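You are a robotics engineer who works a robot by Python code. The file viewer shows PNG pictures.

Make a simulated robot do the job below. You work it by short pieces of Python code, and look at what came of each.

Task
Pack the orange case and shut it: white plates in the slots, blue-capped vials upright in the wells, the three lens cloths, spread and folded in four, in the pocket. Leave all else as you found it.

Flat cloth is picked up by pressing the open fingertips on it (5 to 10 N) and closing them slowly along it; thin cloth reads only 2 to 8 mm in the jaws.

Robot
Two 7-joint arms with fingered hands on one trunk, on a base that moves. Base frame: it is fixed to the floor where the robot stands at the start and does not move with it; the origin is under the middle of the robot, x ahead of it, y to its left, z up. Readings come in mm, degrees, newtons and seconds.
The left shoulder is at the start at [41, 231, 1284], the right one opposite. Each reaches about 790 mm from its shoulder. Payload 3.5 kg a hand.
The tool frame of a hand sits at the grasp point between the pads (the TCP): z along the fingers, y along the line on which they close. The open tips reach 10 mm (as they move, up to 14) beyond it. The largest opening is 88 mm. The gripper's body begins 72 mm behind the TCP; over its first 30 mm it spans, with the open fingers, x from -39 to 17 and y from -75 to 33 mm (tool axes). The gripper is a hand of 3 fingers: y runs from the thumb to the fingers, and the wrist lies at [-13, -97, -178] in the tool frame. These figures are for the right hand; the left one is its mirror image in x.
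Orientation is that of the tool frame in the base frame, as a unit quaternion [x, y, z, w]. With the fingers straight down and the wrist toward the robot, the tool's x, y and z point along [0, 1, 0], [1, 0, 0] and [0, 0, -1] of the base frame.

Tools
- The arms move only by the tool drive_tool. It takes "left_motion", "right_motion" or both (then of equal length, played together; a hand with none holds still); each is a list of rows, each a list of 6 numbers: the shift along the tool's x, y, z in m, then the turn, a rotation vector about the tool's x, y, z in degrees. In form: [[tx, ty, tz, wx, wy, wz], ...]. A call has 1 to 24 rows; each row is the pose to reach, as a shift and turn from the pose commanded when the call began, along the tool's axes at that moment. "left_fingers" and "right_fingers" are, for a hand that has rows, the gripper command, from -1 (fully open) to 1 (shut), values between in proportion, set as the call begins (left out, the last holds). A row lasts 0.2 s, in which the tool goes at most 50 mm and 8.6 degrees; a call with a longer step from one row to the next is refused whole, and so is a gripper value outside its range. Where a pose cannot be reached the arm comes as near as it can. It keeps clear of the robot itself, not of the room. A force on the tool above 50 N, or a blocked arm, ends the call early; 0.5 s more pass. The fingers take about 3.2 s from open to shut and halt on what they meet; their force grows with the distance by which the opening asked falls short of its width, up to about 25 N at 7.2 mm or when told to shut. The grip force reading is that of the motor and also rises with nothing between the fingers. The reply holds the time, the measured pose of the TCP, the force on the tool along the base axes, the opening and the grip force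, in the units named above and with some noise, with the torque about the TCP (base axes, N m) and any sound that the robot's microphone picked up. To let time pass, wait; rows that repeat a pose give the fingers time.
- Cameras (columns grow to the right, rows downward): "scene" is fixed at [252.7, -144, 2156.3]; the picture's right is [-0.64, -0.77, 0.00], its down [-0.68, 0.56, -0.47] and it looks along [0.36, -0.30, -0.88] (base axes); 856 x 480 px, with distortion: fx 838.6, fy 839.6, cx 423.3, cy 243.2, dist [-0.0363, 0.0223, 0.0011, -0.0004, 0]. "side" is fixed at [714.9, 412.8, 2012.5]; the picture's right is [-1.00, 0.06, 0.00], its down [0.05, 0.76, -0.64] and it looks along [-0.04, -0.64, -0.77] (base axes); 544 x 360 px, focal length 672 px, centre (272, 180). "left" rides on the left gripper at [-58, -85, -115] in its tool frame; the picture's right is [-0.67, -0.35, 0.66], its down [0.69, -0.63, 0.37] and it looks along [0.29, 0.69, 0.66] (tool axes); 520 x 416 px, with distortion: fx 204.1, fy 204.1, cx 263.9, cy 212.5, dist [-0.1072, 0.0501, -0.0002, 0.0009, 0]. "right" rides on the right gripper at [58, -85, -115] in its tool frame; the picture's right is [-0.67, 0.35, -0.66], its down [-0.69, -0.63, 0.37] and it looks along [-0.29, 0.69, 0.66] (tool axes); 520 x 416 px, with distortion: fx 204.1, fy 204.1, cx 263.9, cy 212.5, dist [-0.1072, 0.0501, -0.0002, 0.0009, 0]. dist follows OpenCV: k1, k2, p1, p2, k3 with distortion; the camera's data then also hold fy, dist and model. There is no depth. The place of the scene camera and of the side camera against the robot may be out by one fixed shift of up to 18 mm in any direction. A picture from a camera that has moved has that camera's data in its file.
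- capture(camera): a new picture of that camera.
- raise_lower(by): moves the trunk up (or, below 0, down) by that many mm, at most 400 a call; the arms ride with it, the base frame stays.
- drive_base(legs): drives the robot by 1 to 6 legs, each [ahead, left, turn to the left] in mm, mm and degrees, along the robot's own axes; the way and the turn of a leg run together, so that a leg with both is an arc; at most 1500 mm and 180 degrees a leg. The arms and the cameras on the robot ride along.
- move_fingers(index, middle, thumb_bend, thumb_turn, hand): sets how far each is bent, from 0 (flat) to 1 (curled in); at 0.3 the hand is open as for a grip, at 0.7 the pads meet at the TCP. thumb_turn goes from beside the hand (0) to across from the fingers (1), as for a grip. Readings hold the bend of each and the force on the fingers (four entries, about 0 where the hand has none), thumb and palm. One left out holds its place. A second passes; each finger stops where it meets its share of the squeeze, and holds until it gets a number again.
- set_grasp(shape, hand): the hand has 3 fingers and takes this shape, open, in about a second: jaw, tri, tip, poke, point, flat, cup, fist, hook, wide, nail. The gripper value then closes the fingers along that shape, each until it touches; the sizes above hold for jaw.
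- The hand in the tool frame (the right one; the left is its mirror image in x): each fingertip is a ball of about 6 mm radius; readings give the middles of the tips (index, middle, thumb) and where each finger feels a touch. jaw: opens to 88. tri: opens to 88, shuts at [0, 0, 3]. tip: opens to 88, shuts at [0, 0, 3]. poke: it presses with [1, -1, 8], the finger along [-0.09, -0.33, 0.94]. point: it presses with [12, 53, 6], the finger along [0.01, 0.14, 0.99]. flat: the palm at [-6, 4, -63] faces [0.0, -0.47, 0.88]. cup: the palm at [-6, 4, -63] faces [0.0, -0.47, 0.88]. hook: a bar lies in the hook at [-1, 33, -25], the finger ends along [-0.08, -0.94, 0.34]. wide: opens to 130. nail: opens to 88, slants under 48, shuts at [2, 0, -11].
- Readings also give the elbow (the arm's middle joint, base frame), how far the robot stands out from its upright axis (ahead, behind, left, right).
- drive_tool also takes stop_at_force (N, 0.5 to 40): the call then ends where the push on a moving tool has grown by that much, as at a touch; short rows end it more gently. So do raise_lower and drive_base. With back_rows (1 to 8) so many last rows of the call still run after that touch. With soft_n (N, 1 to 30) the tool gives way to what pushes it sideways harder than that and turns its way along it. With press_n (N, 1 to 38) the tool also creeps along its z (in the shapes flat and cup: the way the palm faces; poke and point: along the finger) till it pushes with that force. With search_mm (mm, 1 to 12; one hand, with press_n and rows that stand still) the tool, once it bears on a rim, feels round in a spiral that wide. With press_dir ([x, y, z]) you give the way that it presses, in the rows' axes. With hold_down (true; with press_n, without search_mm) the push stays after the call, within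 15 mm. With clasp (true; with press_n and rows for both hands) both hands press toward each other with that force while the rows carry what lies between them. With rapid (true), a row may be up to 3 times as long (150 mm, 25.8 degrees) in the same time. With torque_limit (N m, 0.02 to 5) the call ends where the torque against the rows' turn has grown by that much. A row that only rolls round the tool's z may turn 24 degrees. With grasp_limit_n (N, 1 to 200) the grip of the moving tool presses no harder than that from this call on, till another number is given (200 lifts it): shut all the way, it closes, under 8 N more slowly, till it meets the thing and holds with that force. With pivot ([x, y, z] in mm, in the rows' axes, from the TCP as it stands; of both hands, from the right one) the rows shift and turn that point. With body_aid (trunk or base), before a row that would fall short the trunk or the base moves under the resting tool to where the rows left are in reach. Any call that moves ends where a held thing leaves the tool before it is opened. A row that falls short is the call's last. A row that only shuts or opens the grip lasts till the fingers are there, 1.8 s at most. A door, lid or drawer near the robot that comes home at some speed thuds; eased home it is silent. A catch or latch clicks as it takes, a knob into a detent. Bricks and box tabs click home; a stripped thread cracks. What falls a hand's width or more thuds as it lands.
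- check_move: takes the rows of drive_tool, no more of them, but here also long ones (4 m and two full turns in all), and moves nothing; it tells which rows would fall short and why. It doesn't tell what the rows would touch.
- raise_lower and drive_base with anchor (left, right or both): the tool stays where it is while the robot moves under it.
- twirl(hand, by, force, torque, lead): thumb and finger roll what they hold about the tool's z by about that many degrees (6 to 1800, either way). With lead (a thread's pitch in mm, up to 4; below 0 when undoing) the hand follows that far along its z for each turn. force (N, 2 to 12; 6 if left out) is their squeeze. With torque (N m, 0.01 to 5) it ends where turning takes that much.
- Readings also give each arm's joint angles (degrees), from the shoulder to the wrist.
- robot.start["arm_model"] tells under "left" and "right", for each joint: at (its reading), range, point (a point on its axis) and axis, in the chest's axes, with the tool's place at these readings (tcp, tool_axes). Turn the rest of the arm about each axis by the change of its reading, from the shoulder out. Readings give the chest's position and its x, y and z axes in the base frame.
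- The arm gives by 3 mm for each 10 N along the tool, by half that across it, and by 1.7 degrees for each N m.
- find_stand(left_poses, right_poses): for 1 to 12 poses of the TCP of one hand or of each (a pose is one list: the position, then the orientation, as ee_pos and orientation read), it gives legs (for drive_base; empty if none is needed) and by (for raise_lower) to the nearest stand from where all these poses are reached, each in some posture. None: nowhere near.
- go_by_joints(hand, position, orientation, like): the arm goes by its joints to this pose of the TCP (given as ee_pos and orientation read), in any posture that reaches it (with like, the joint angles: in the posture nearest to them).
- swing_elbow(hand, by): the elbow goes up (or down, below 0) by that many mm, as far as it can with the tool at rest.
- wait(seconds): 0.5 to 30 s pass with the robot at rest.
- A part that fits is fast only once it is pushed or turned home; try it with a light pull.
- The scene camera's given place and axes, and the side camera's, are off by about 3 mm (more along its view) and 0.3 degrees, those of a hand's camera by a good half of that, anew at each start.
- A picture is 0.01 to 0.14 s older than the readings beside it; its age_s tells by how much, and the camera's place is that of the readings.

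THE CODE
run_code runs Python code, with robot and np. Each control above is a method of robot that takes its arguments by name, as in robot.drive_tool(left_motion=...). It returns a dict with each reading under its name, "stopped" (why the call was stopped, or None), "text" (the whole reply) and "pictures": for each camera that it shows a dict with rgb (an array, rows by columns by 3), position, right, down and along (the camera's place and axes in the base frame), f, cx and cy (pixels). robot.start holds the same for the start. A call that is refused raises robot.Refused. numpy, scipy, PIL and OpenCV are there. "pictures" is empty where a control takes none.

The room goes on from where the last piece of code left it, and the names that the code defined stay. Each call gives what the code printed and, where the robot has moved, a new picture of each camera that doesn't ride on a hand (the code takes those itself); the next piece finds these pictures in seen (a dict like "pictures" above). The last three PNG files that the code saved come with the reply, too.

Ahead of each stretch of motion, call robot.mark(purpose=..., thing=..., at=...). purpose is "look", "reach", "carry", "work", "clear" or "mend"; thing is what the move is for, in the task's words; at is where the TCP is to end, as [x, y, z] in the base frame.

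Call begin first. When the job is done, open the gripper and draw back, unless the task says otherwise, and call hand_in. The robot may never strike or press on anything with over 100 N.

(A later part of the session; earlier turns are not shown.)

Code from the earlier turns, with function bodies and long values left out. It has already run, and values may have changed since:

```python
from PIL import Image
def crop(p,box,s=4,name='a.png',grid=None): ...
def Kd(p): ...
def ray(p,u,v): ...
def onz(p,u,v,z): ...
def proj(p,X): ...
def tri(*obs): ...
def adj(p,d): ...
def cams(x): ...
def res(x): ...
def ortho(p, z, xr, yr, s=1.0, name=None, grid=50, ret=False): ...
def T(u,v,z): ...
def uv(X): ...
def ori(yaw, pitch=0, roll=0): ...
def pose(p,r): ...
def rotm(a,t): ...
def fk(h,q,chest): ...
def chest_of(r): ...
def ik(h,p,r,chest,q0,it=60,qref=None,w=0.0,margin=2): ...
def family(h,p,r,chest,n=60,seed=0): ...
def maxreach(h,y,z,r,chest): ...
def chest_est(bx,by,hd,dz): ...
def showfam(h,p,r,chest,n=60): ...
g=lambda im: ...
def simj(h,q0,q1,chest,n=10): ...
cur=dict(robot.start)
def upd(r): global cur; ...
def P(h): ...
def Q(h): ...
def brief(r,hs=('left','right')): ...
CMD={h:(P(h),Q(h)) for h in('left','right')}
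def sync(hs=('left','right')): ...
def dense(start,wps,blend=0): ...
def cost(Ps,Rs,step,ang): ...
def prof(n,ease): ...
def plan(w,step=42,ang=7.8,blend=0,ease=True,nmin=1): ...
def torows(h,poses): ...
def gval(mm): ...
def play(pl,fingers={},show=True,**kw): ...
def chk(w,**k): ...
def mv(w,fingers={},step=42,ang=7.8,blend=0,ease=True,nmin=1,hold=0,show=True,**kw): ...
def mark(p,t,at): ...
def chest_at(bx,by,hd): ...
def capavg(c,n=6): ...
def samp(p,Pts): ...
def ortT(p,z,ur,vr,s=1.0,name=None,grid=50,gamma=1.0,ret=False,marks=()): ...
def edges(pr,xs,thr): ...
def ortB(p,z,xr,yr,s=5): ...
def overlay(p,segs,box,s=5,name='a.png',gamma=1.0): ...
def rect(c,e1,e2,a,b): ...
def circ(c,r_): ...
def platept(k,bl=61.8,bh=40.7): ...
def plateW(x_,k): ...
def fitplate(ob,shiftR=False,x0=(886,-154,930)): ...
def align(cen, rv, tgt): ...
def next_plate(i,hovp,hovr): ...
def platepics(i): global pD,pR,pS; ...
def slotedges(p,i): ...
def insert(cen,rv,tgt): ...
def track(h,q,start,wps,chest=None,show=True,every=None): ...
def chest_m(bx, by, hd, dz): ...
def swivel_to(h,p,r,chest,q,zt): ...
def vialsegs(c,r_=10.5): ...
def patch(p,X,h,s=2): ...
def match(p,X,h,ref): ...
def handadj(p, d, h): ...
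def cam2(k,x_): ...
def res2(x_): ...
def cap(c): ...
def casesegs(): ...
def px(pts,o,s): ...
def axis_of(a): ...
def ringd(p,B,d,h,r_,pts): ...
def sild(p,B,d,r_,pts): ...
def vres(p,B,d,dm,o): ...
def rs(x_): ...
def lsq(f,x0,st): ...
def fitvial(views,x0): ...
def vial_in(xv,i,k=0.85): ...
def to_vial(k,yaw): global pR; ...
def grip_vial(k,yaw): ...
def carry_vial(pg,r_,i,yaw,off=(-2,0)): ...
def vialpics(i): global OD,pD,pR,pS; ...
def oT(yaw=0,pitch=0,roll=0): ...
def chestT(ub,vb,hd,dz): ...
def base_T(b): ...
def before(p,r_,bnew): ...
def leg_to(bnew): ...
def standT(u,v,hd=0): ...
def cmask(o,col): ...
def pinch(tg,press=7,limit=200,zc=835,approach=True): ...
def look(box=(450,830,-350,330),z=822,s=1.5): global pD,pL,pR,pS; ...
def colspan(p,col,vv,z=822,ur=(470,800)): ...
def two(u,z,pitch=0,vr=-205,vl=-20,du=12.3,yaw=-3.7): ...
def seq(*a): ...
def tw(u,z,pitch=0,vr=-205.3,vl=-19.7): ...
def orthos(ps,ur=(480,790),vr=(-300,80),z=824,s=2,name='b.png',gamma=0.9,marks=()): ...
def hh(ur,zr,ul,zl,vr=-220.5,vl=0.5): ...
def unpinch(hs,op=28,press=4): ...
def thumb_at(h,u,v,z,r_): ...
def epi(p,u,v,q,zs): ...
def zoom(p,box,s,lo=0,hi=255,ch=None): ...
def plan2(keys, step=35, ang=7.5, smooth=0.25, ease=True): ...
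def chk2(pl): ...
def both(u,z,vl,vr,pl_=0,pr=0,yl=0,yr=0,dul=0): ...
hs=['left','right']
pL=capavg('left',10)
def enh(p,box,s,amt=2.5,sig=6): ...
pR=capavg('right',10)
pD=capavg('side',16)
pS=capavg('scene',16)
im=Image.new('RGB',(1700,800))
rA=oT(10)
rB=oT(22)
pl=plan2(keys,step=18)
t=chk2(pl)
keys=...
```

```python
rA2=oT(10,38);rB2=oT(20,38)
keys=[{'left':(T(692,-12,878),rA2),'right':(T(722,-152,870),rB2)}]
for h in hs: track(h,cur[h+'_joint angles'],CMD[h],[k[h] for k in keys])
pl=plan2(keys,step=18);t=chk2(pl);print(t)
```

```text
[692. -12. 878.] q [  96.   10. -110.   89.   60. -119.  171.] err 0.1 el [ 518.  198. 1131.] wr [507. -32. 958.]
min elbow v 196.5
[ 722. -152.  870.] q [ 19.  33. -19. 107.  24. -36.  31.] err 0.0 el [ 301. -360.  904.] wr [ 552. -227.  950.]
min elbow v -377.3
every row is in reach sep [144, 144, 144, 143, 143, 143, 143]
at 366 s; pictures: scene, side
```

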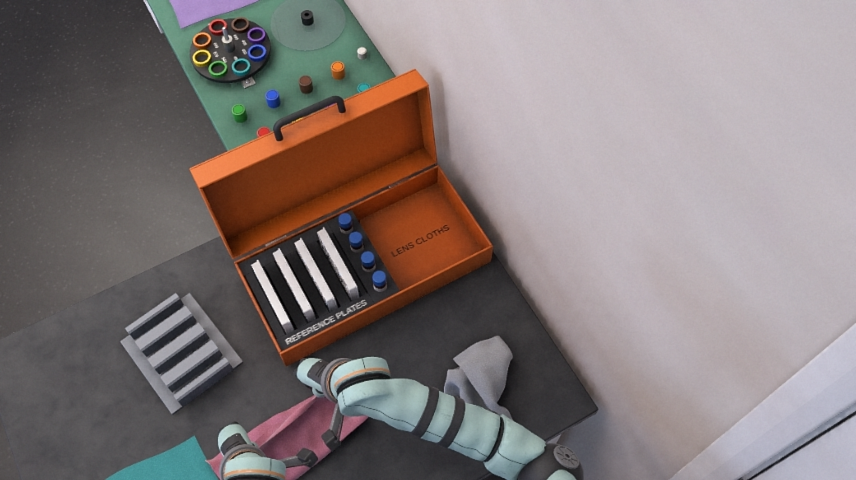

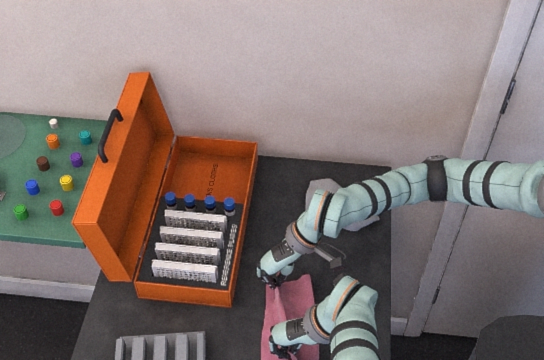

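```python
rA2=oT(2,33);rB2=oT(18,36)
keys=[{'left':(T(688,-12,876),rA2),'right':(T(718,-152,868),rB2)}]
track('left',cur['left_joint angles'],CMD['left'],[keys[0]['left'],(T(672,-14,838),rA2)])
pl=plan2(keys,step=18);t=chk2(pl);print(t)
if 'every row' in t:
    r=play(pl);look();pD=capavg('side',8);pS=capavg('scene',8)
    im=Image.new('RGB',(1700,800));im.paste(enh(pD,(245,260,335,360),8,2,4),(0,0));im.paste(enh(pS,(195,370,385,480),5,2,4),(740,0));im.save('b.png')
```

```text
[688. -12. 876.] q [  97.   16. -110.   95.   52. -107.  162.] err 0.0 el [ 524.  223. 1145.] wr [510.  -6. 972.]
[672. -14. 838.] q [  93.   12. -112.   93.   50. -109.  166.] err 0.0 el [ 519.  214. 1115.] wr [494.  -8. 934.]
min elbow v 214.1
every row is in reach sep [144, 144, 144, 143, 143, 143]
t=367.8 stopped=None
 left [674.3, -131.7, 874.3] uv=[686.9 -12.6 874.3] yaw,roll,pitch=[-8.1 -0.2 32.9] F=[5.2, 0.4, -0.4] gap=0.0 gf=10.0 ff=[0.0, 0.1, 0.1, 0.1, 0.0, 0.1]
    q=[93.1, 17.3, -105.8, 95.9, 49.1, -108.8, 159.2] elbow_uv=[ 522.  236. 1129.]
 right [680.4, -274.0, 866.6] uv=[ 717.6 -151.7  866.6] yaw,roll,pitch=[ 8.2 -0.  36.1] F=[-1.8, 1.3, -0.9] gap=0.0 gf=9.9 ff=[0.0, 0.0, 0.1, 0.0, 0.0, 0.0]
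    q=[19.2, 33.0, -19.5, 108.7, 21.6, -40.6, 35.6] elbow_uv=[ 299. -359.  904.]
  * left joints allow a turn about the tool's z of: [200.0, -60.0]
  * right joints allow a turn about the tool's z of: [40.0, -290.0]
at 368 s; pictures: scene, side, a.png, b.png
```

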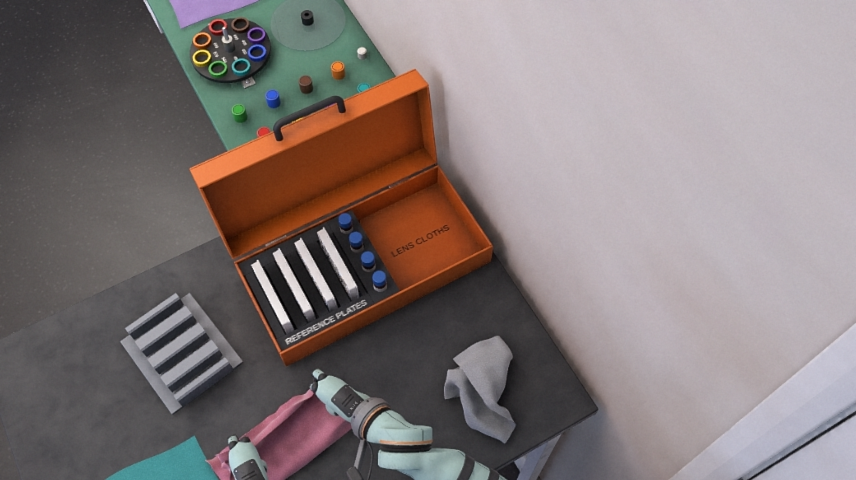

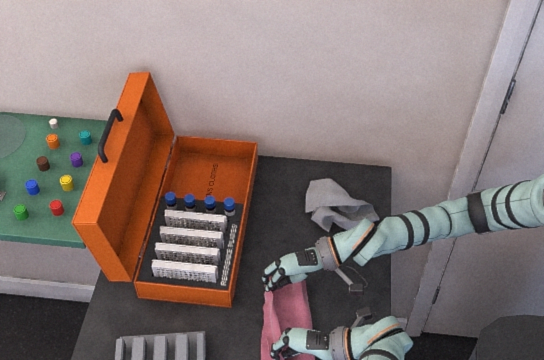

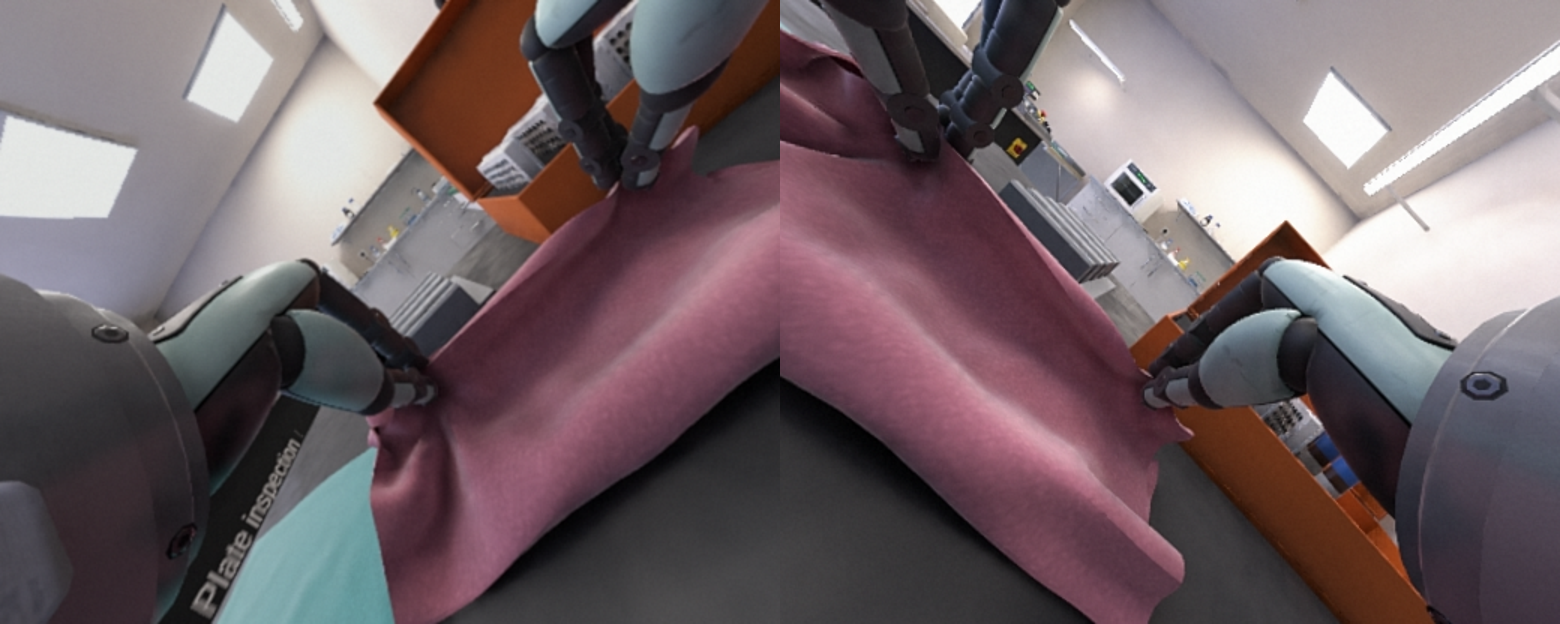

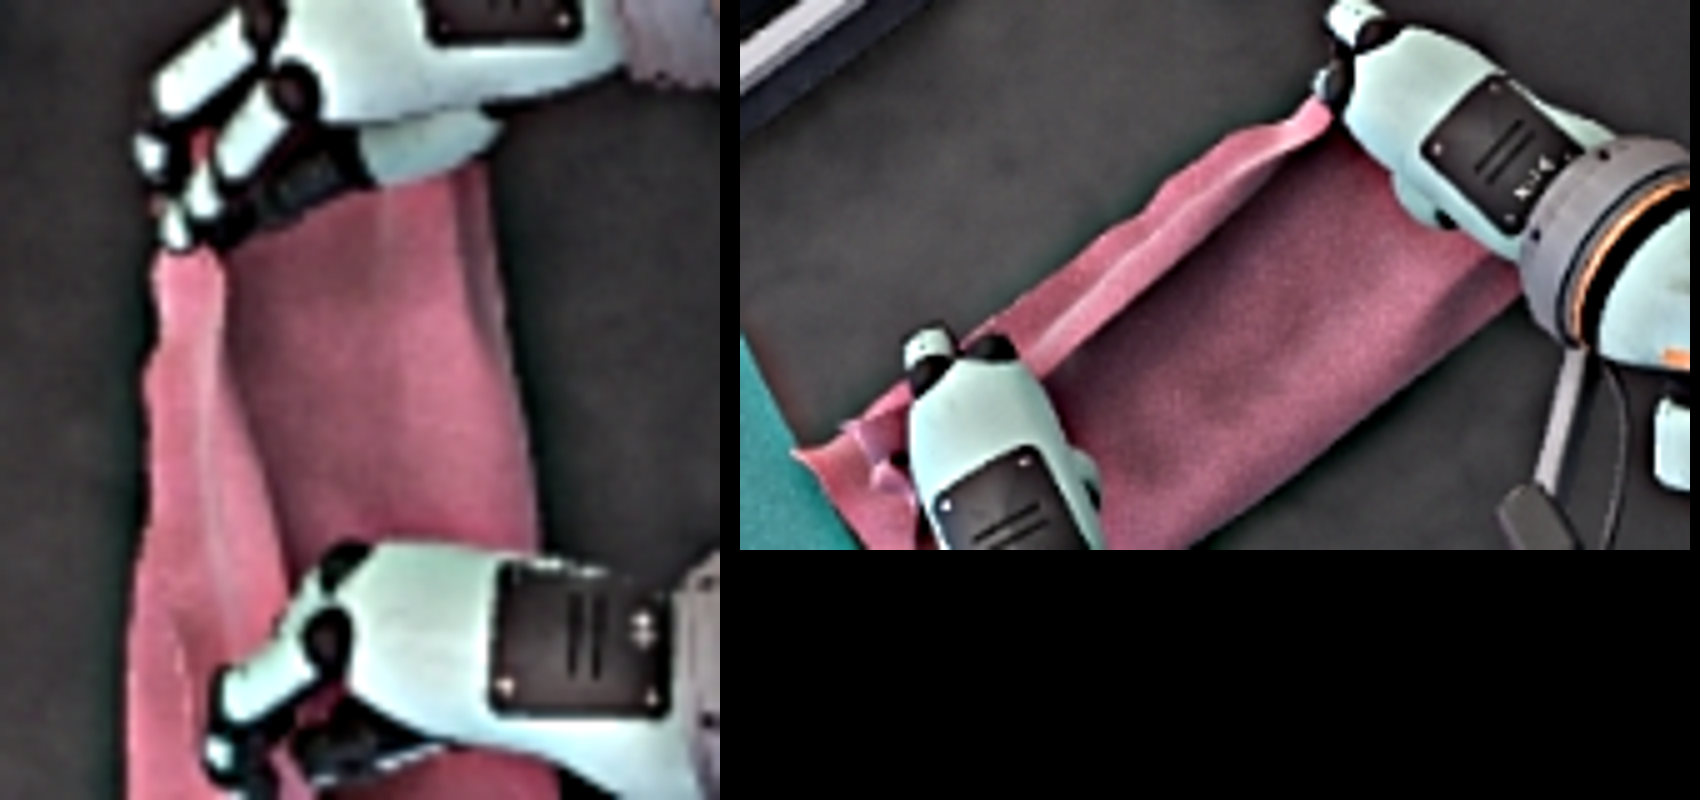

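```python
keys=[{'left':(T(694,-12,858),rA2),'right':(T(722,-152,851),rB2)},{'left':(T(677,-13,839),rA2),'right':(T(700,-154,838),rB2)}]
r=play(plan2(keys,step=10,smooth=0.1),show=False)
pl={h:[CMD[h],CMD[h]]+[(CMD[h][0]+[0,0,z_],CMD[h][1]) for z_ in (1,3,4,5)] for h in hs}
r=play(pl,{h:gval(27) for h in hs})
mark('clear','pink lens cloth',T(690,-160,885))
keys=[{'left':(T(668,-13,872),oT(2,26)),'right':(T(692,-154,872),oT(18,28))},{'left':(T(690,10,905),oT(-15,5)),'right':(T(690,-175,900),oT(25,5))}]
pl=plan2(keys,step=25);t=chk2(pl);print(t)
if 'every row' in t:
    r=play(pl);look()
    orthos([pL,pR,pS,pD],(560,780),(-240,80),825,2.5)
```

```text
t=371.9 stopped=None
 left [663.3, -130.9, 844.0] uv=[676.  -13.7 844. ] yaw,roll,pitch=[-8.1 -0.2 32.9] F=[4.5, 0.2, 2.6] gap=29.2 gf=0.1 ff=[0.1, 0.1, 0.1, 0.0, 0.0, 0.1]
    q=[77.9, 17.3, -95.4, 93.6, 36.3, -111.4, 149.3] elbow_uv=[ 504.  258. 1054.]
 right [662.0, -272.5, 842.9] uv=[ 699.3 -153.4  842.9] yaw,roll,pitch=[ 8.2  0.  36.2] F=[-0.6, 3.3, 3.1] gap=28.8 gf=0.0 ff=[0.0, 0.0, 0.0, 0.0, 0.1, 0.0]
    q=[14.9, 32.0, -19.7, 108.9, 17.9, -36.7, 34.5] elbow_uv=[ 276. -356.  895.]
  * left joints allow a turn about the tool's z of: [190.0, -60.0]
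  * right joints allow a turn about the tool's z of: [40.0, -280.0]
every row is in reach sep [142, 148, 158, 170, 179, 185]
t=373.8 stopped=None
 left [680.8, -110.3, 904.0] uv=[689.6   9.6 904. ] yaw,roll,pitch=[-25.   -0.2   4.9] F=[3.0, -1.6, 0.6] gap=27.2 gf=0.0 ff=[0.0, 0.1, 0.0, 0.0, 0.0, 0.0]
    q=[90.6, 34.5, -86.7, 98.8, 63.6, -76.0, 105.2] elbow_uv=[ 520.  323. 1150.]
 right [648.3, -291.7, 898.7] uv=[ 689.1 -174.7  898.7] yaw,roll,pitch=[15.1 -0.   5.1] F=[-0.6, 1.9, -1.7] gap=27.2 gf=0.1 ff=[0.1, 0.0, 0.1, 0.1, 0.0, 0.0]
    q=[37.4, 48.7, -24.1, 109.9, 69.7, -82.1, 42.9] elbow_uv=[ 375. -407.  989.]
  * left joints allow a turn about the tool's z of: [40.0, -60.0]
  * right joints allow a turn about the tool's z of: [120.0, -270.0]
at 374 s; pictures: scene, side, a.png, b.png
```

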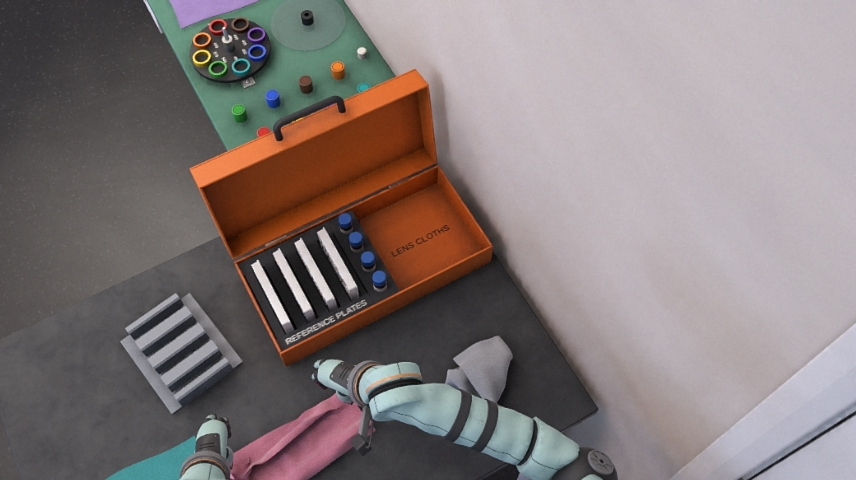

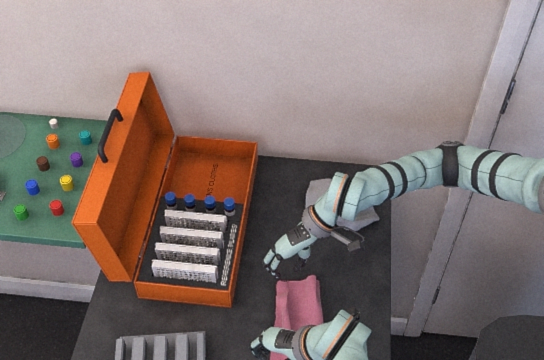

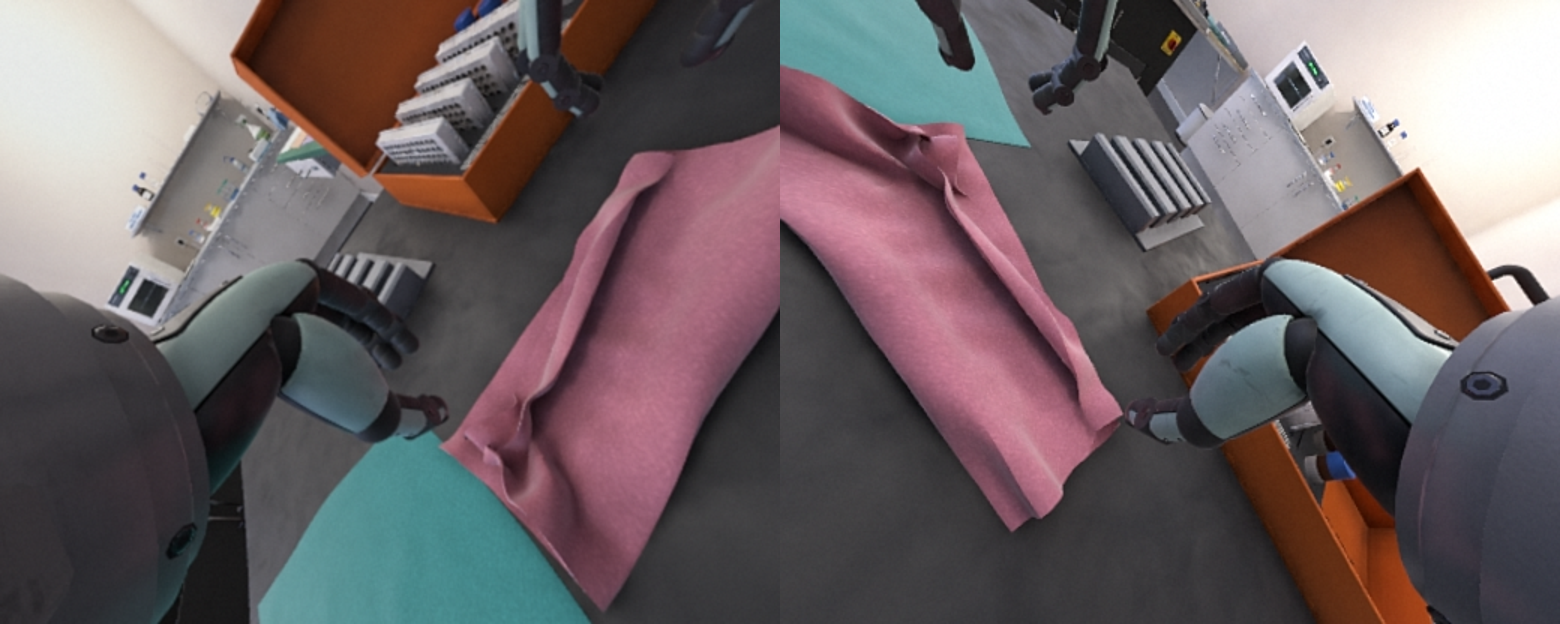

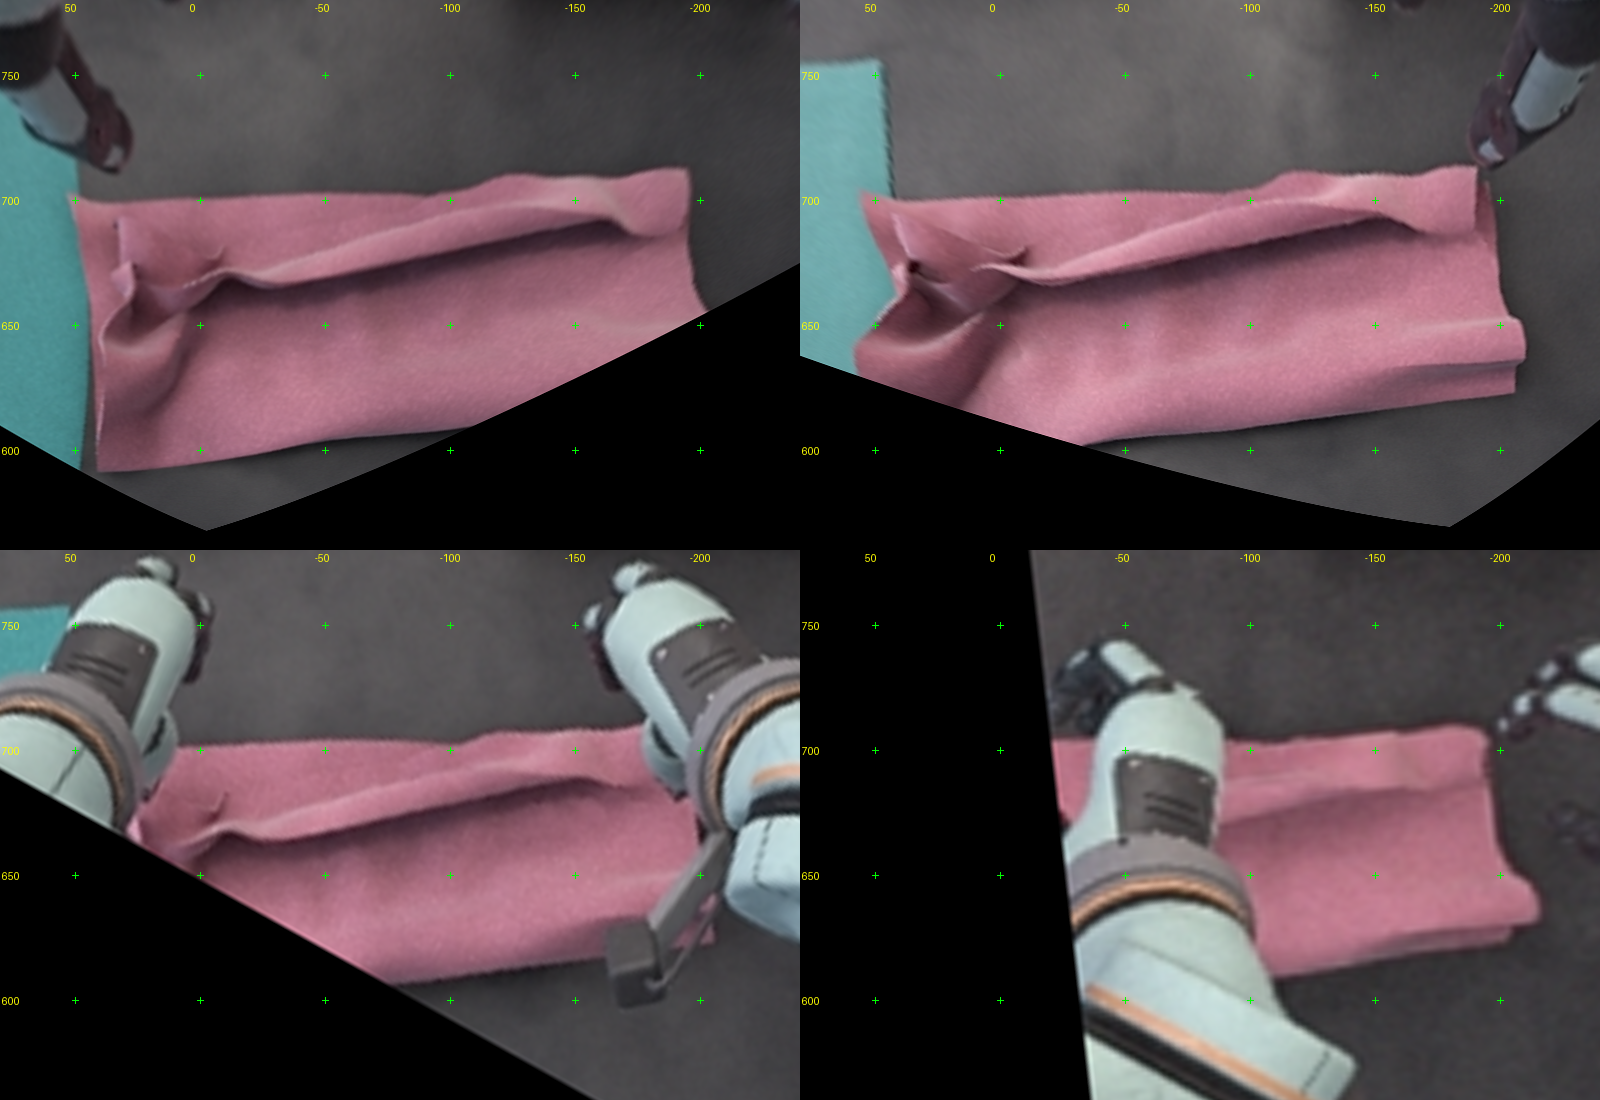

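```python
pD=capavg('side',6);pS=capavg('scene',6);pL=capavg('left',6);pR=capavg('right',6)
crop({'rgb':g(pR['rgb'])},(110,230,250,365),7,'a.png',10)
for pt in [(168,342),(187,325),(155,353)]:
    print(pt)
    for l in epi(pR,*pt,[pD,pS],(850,843,836,829,822)): print('  ',l)
crop({'rgb':g(pD['rgb'])},(265,262,335,322),12,'b.png',5)
rA=oT(3,26);rB=oT(6,0)
for z_,u_ in ((837,600),(975,700),(838,590)):
    track('left',cur['left_joint angles'],CMD['left'],[(T(u_,12,z_),rA)])
    track('right',cur['right_joint angles'],CMD['right'],[(T(u_,-182,z_),oT(6,26))])
```

```text
(168, 342)
   (850, [627.0, -199.0], [[317.6, 275.1], [370.2, 425.6]])
   (843, [629.0, -201.0], [[316.5, 276.2], [370.7, 425.1]])
   (836, [631.0, -203.0], [[315.3, 277.2], [371.3, 424.6]])
   (829, [633.0, -204.0], [[314.2, 278.2], [371.8, 424.2]])
   (822, [635.0, -206.0], [[313.1, 279.3], [372.4, 423.7]])
(187, 325)
   (850, [643.0, -198.0], [[309.8, 274.8], [365.1, 417.3]])
   (843, [645.0, -200.0], [[308.3, 275.8], [365.4, 416.5]])
   (836, [648.0, -202.0], [[306.9, 276.8], [365.8, 415.7]])
   (829, [651.0, -203.0], [[305.4, 277.8], [366.1, 415.0]])
   (822, [654.0, -205.0], [[304.0, 278.8], [366.5, 414.2]])
(155, 353)
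   (850, [618.0, -199.0], [[322.1, 275.5], [372.9, 430.5]])
   (843, [620.0, -201.0], [[321.1, 276.5], [373.6, 430.2]])
   (836, [621.0, -203.0], [[320.2, 277.6], [374.3, 429.9]])
   (829, [623.0, -204.0], [[319.2, 278.6], [374.9, 429.6]])
   (822, [625.0, -206.0], [[318.3, 279.7], [375.6, 429.3]])
[600.  12. 837.] q [  73.   21.  -94.  109.   48. -128.  158.] err 0.0 el [ 498.  284. 1035.] wr [434.  16. 954.]
min elbow v 284.4
[ 600. -182.  837.] q [  2.  36. -21. 129.  12. -63.  58.] err 0.2 el [ 209. -378.  899.] wr [ 437. -212.  954.]
min elbow v -410.6
[700.  12. 975.] q [  94.   30.  -87.  105.   60. -110.  141.] err 0.0 el [ 526.  295. 1162.] wr [ 534.   16. 1092.]
min elbow v 294.7
[ 700. -182.  975.] q [ 32.  44. -17. 124.  42. -85.  65.] err 0.1 el [ 358. -394.  961.] wr [ 537. -212. 1092.]
min elbow v -407.4
[590.  12. 838.] q [  73.   20.  -94.  111.   49. -131.  160.] err 0.0 el [ 496.  284. 1031.] wr [424.  16. 955.]
min elbow v 283.6
[ 590. -182.  838.] q [  1.  36. -21. 131.  11. -63.  58.] err 0.2 el [ 201. -379.  900.] wr [ 427. -212.  956.]
min elbow v -411.5
at 374 s; pictures: a.png, b.png
```

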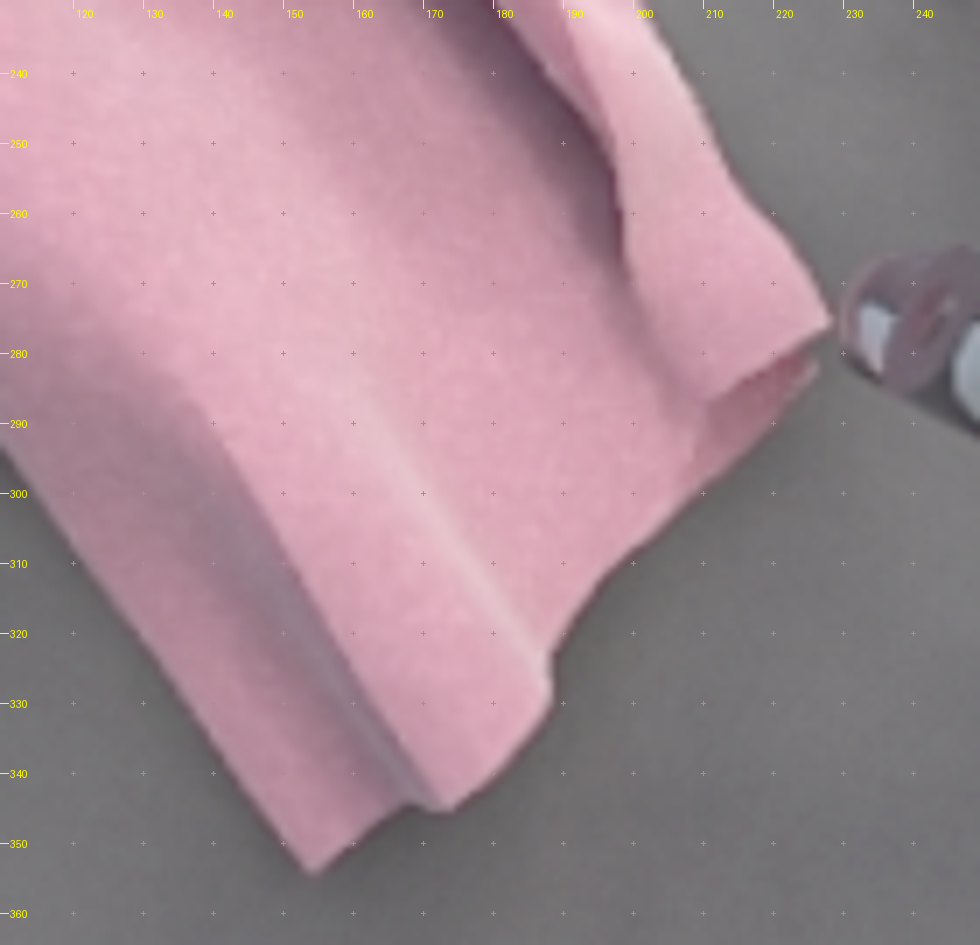

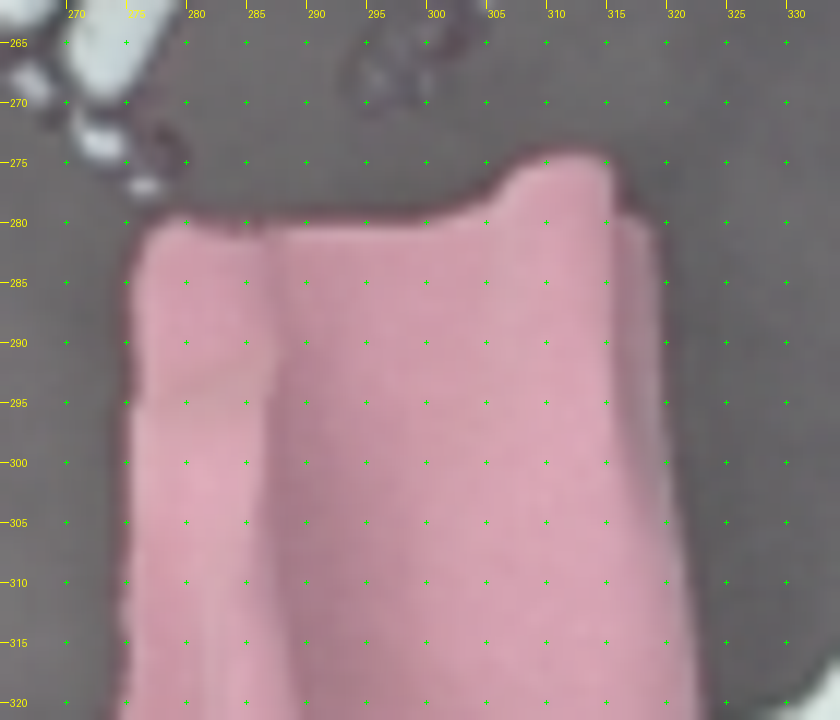

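```python
rA=oT(3,26);rB=oT(6,3)
mark('mend','pink lens cloth',T(632,-182,841))
keys=[{'left':(T(590,10,872),rA),'right':(T(640,-182,876),rB)},{'left':(T(584,10,848),rA),'right':(T(633,-182,856),rB)},{'left':(T(598,12,838),rA),'right':(T(632,-182,841),rB)}]
pl=plan2(keys,step=25,smooth=0.1);t=chk2(pl);print(t)
print([uv(T(598,12,838)+rA.apply(a)) for a in cur['left_fingertips']])
if 'every row' in t:
    r=play(pl,{'left':gval(27),'right':gval(22)})
    look()
    im=Image.new('RGB',(1600,750));im.paste(zoom({'rgb':g(pL['rgb'])},(200,170,360,320),5),(0,0));im.paste(zoom({'rgb':g(pR['rgb'])},(160,170,320,320),5),(800,0));im.save('a.png')
```

```text
every row is in reach sep [185, 188, 190, 193, 197, 198, 197, 196]
[array([616.8,   8.1, 844.6]), array([617.1,  21.5, 843.9]), array([580.1,  11.2, 825.7])]
t=376.0 stopped=None
 left [589.6, -92.3, 838.2] uv=[596.7  11.5 838.2] yaw,roll,pitch=[-7.1 -0.3 25.8] F=[2.3, 0.2, 4.1] gap=26.8 gf=0.2 ff=[0.0, 0.0, 0.0, 0.1, 4.3, 0.0]
    q=[66.5, 21.4, -88.3, 110.2, 42.0, -128.4, 151.0] elbow_uv=[ 480.  296. 1009.]
 right [590.2, -289.1, 839.4] uv=[ 631.4 -182.2  839.4] yaw,roll,pitch=[-3.8 -0.1  3.2] F=[-1.3, 0.4, -0.3] gap=21.6 gf=0.0 ff=[0.0, 0.0, 0.0, 0.1, 0.0, 0.0]
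    q=[25.9, 45.5, -27.8, 120.1, 50.7, -91.1, 69.9] elbow_uv=[ 327. -403.  951.]
  * left_touch: [None, None, [-4.7, -20.3, 10.3]]
  * left joints allow a turn about the tool's z of: [190.0, -50.0]
  * right joints allow a turn about the tool's z of: [90.0, -290.0]
at 376 s; pictures: scene, side, a.png
```

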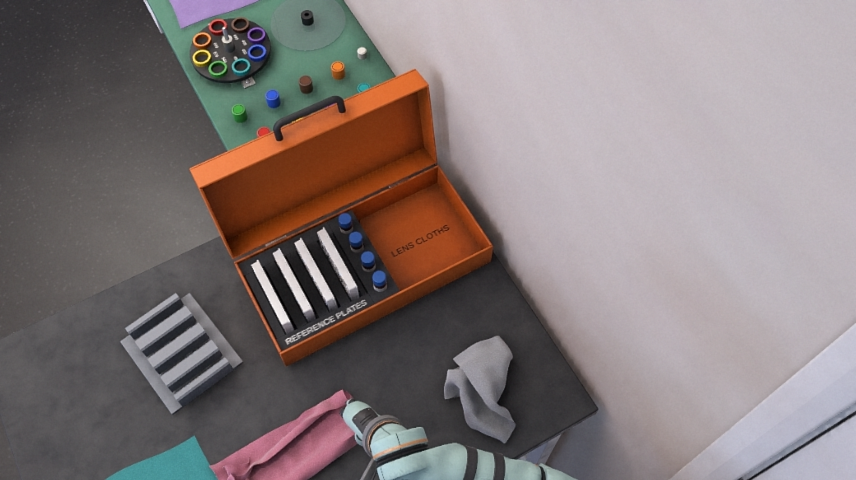

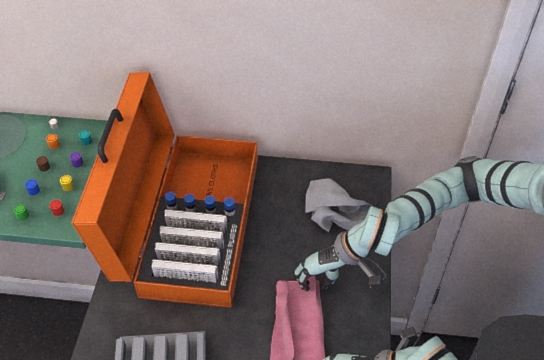

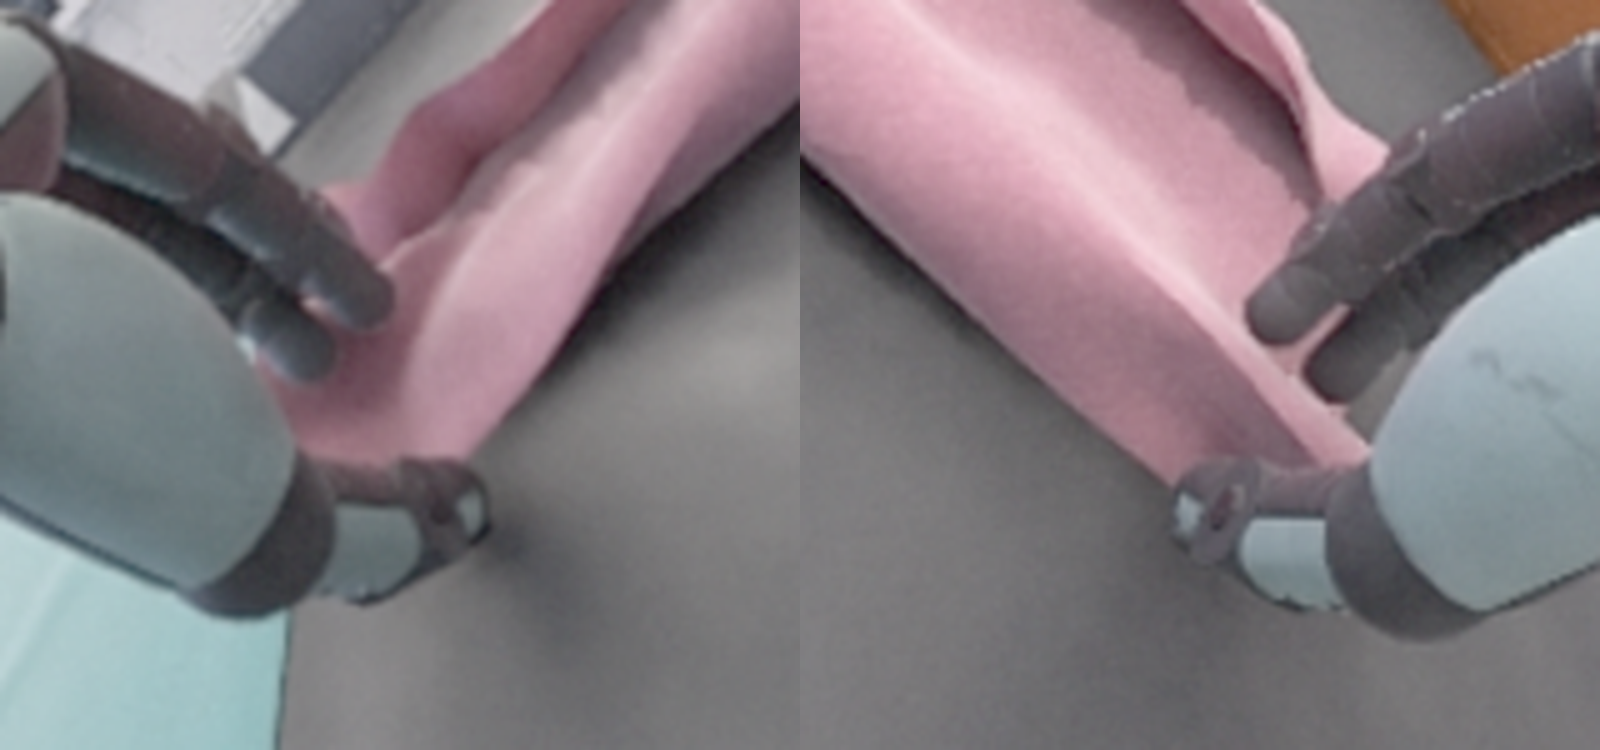

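```python
pl={'left':[(T(600,12,838.5),rA),(T(602,12,838),rA)]+[(T(602,12,837),rA)]*5,'right':[CMD['right']]*7}
r=play(pl,{h:1.0 for h in hs},grasp_limit_n=10,show=False);print({h:r[h+'_fingertips'] for h in hs})
mark('mend','pink lens cloth',T(750,-195,975))
keys=[{'left':(T(612,11,868),rA),'right':(T(640,-183,870),oT(6,8))},{'left':(T(690,4,945),oT(2,24)),'right':(T(700,-191,945),oT(3,18))},{'left':(T(745,-2,975),oT(0,22)),'right':(T(745,-198,975),oT(0,22))}]
pl=plan2(keys,step=30);t=chk2(pl);print(t)
if 'every row' in t:
    r=play(pl);look()
    im=Image.new('RGB',(1600,800));im.paste(enh(pD,(225,215,325,360),5.5,1.5,4),(0,0));im.paste(enh(pS,(175,320,385,480),5,1.5,4),(550,0));im.save('b.png')
```

```text
{'left': [[-7.5, 2.6, 4.1], [8.9, -0.4, 3.5], [-0.3, -1.8, 2.5]], 'right': [[6.1, 2.9, 4.0], [-9.5, 2.9, 5.1], [-1.0, -5.6, 3.9]]}
every row is in reach sep [196, 195, 195, 195, 195, 195, 195, 196]
t=380.1 stopped=None
 left [732.7, -131.4, 973.6] uv=[744.4  -2.2 973.6] yaw,roll,pitch=[-10.   0.  22.] F=[3.0, -0.1, 0.4] gap=0.0 gf=3.2 ff=[0.0, 0.0, 0.0, 0.0, 0.0, 0.0]
    q=[87.4, 27.3, -75.4, 93.4, 53.6, -98.8, 120.0] elbow_uv=[ 522.  291. 1127.]
 right [698.8, -324.3, 974.5] uv=[ 744.5 -198.   974.5] yaw,roll,pitch=[-9.7 -0.3 22.1] F=[-2.3, 1.1, -2.2] gap=0.0 gf=9.6 ff=[0.0, 0.1, 0.0, 0.0, 0.1, 0.1]
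    q=[40.6, 44.4, -21.0, 113.2, 44.9, -88.6, 69.0] elbow_uv=[ 393. -388.  985.]
  * left joints allow a turn about the tool's z of: [60.0, -70.0]
  * right joints allow a turn about the tool's z of: [90.0, -280.0]
at 381 s; pictures: scene, side, a.png, b.png
```

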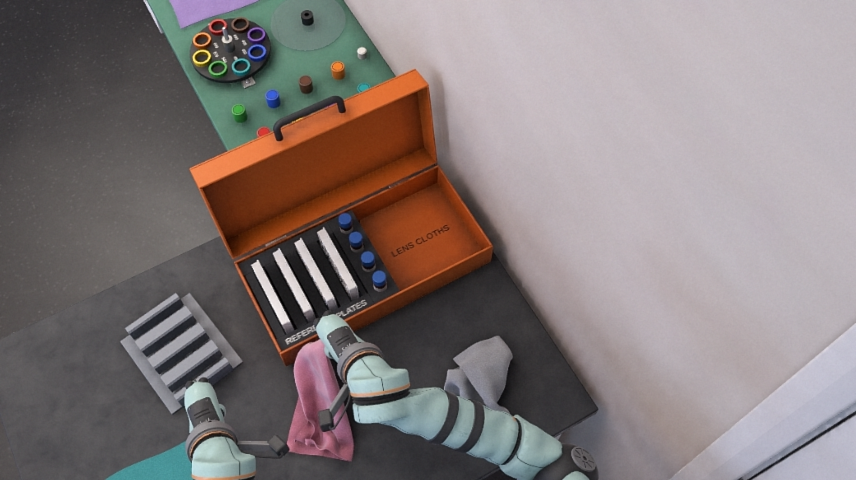

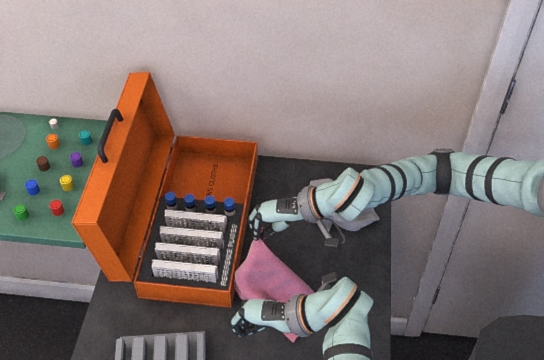

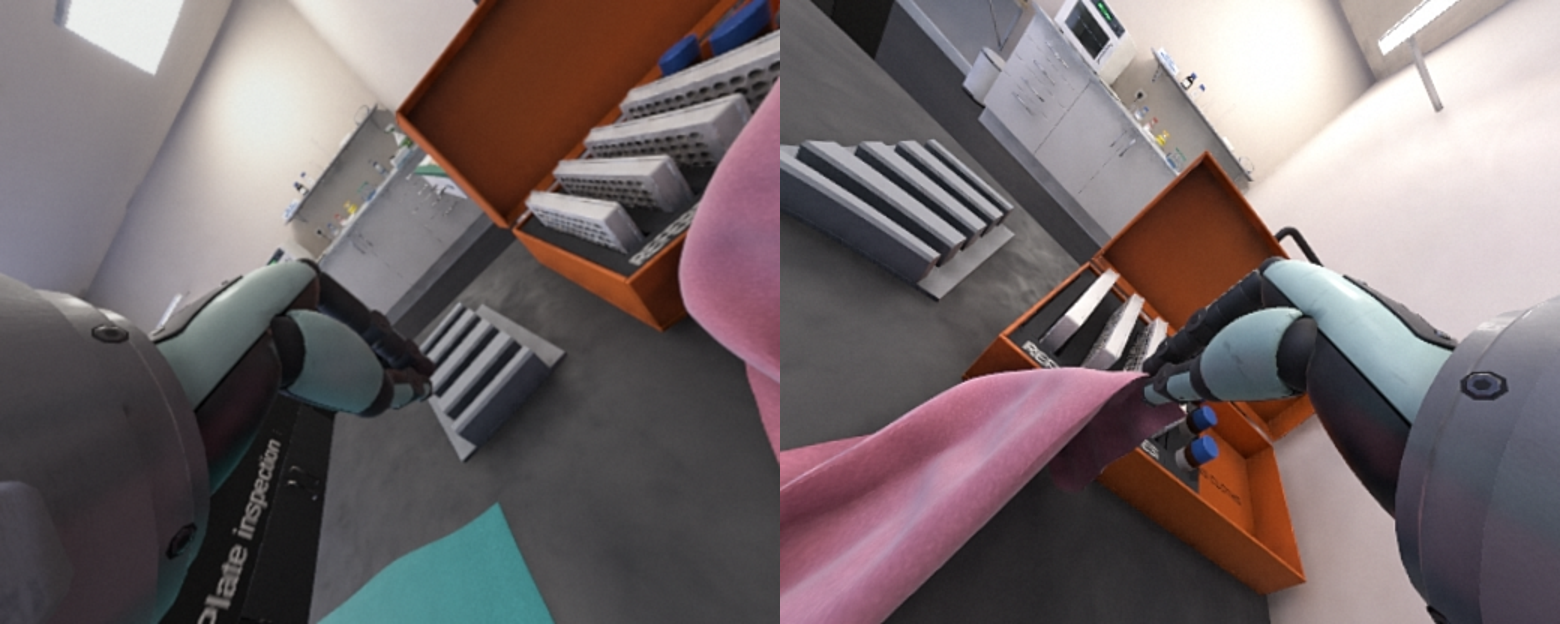

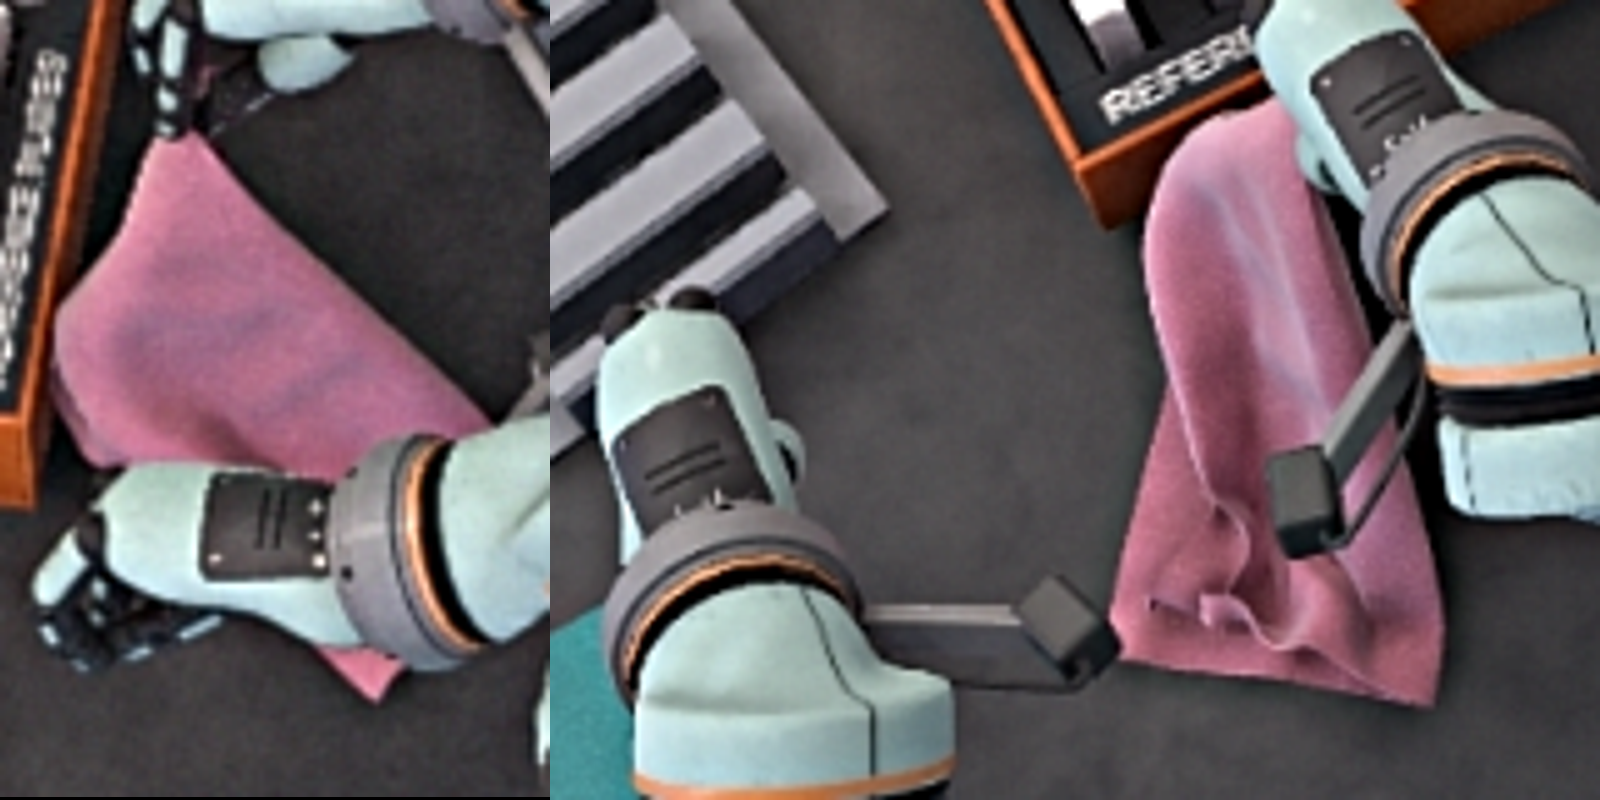

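```python
pS=capavg('scene',8);pD=capavg('side',6)
orthos([pS,pD],(560,800),(-240,0),824,3.5)
for n,o in dict(crease=[(pS,352,461),(pD,293.5,342.5)]).items():
    X,e=tri(*o);print(n,uv(X),e)
```

```text
crease [ 659.  -162.4  608.4] [9.9, 9.9]
at 381 s; pictures: b.png
```

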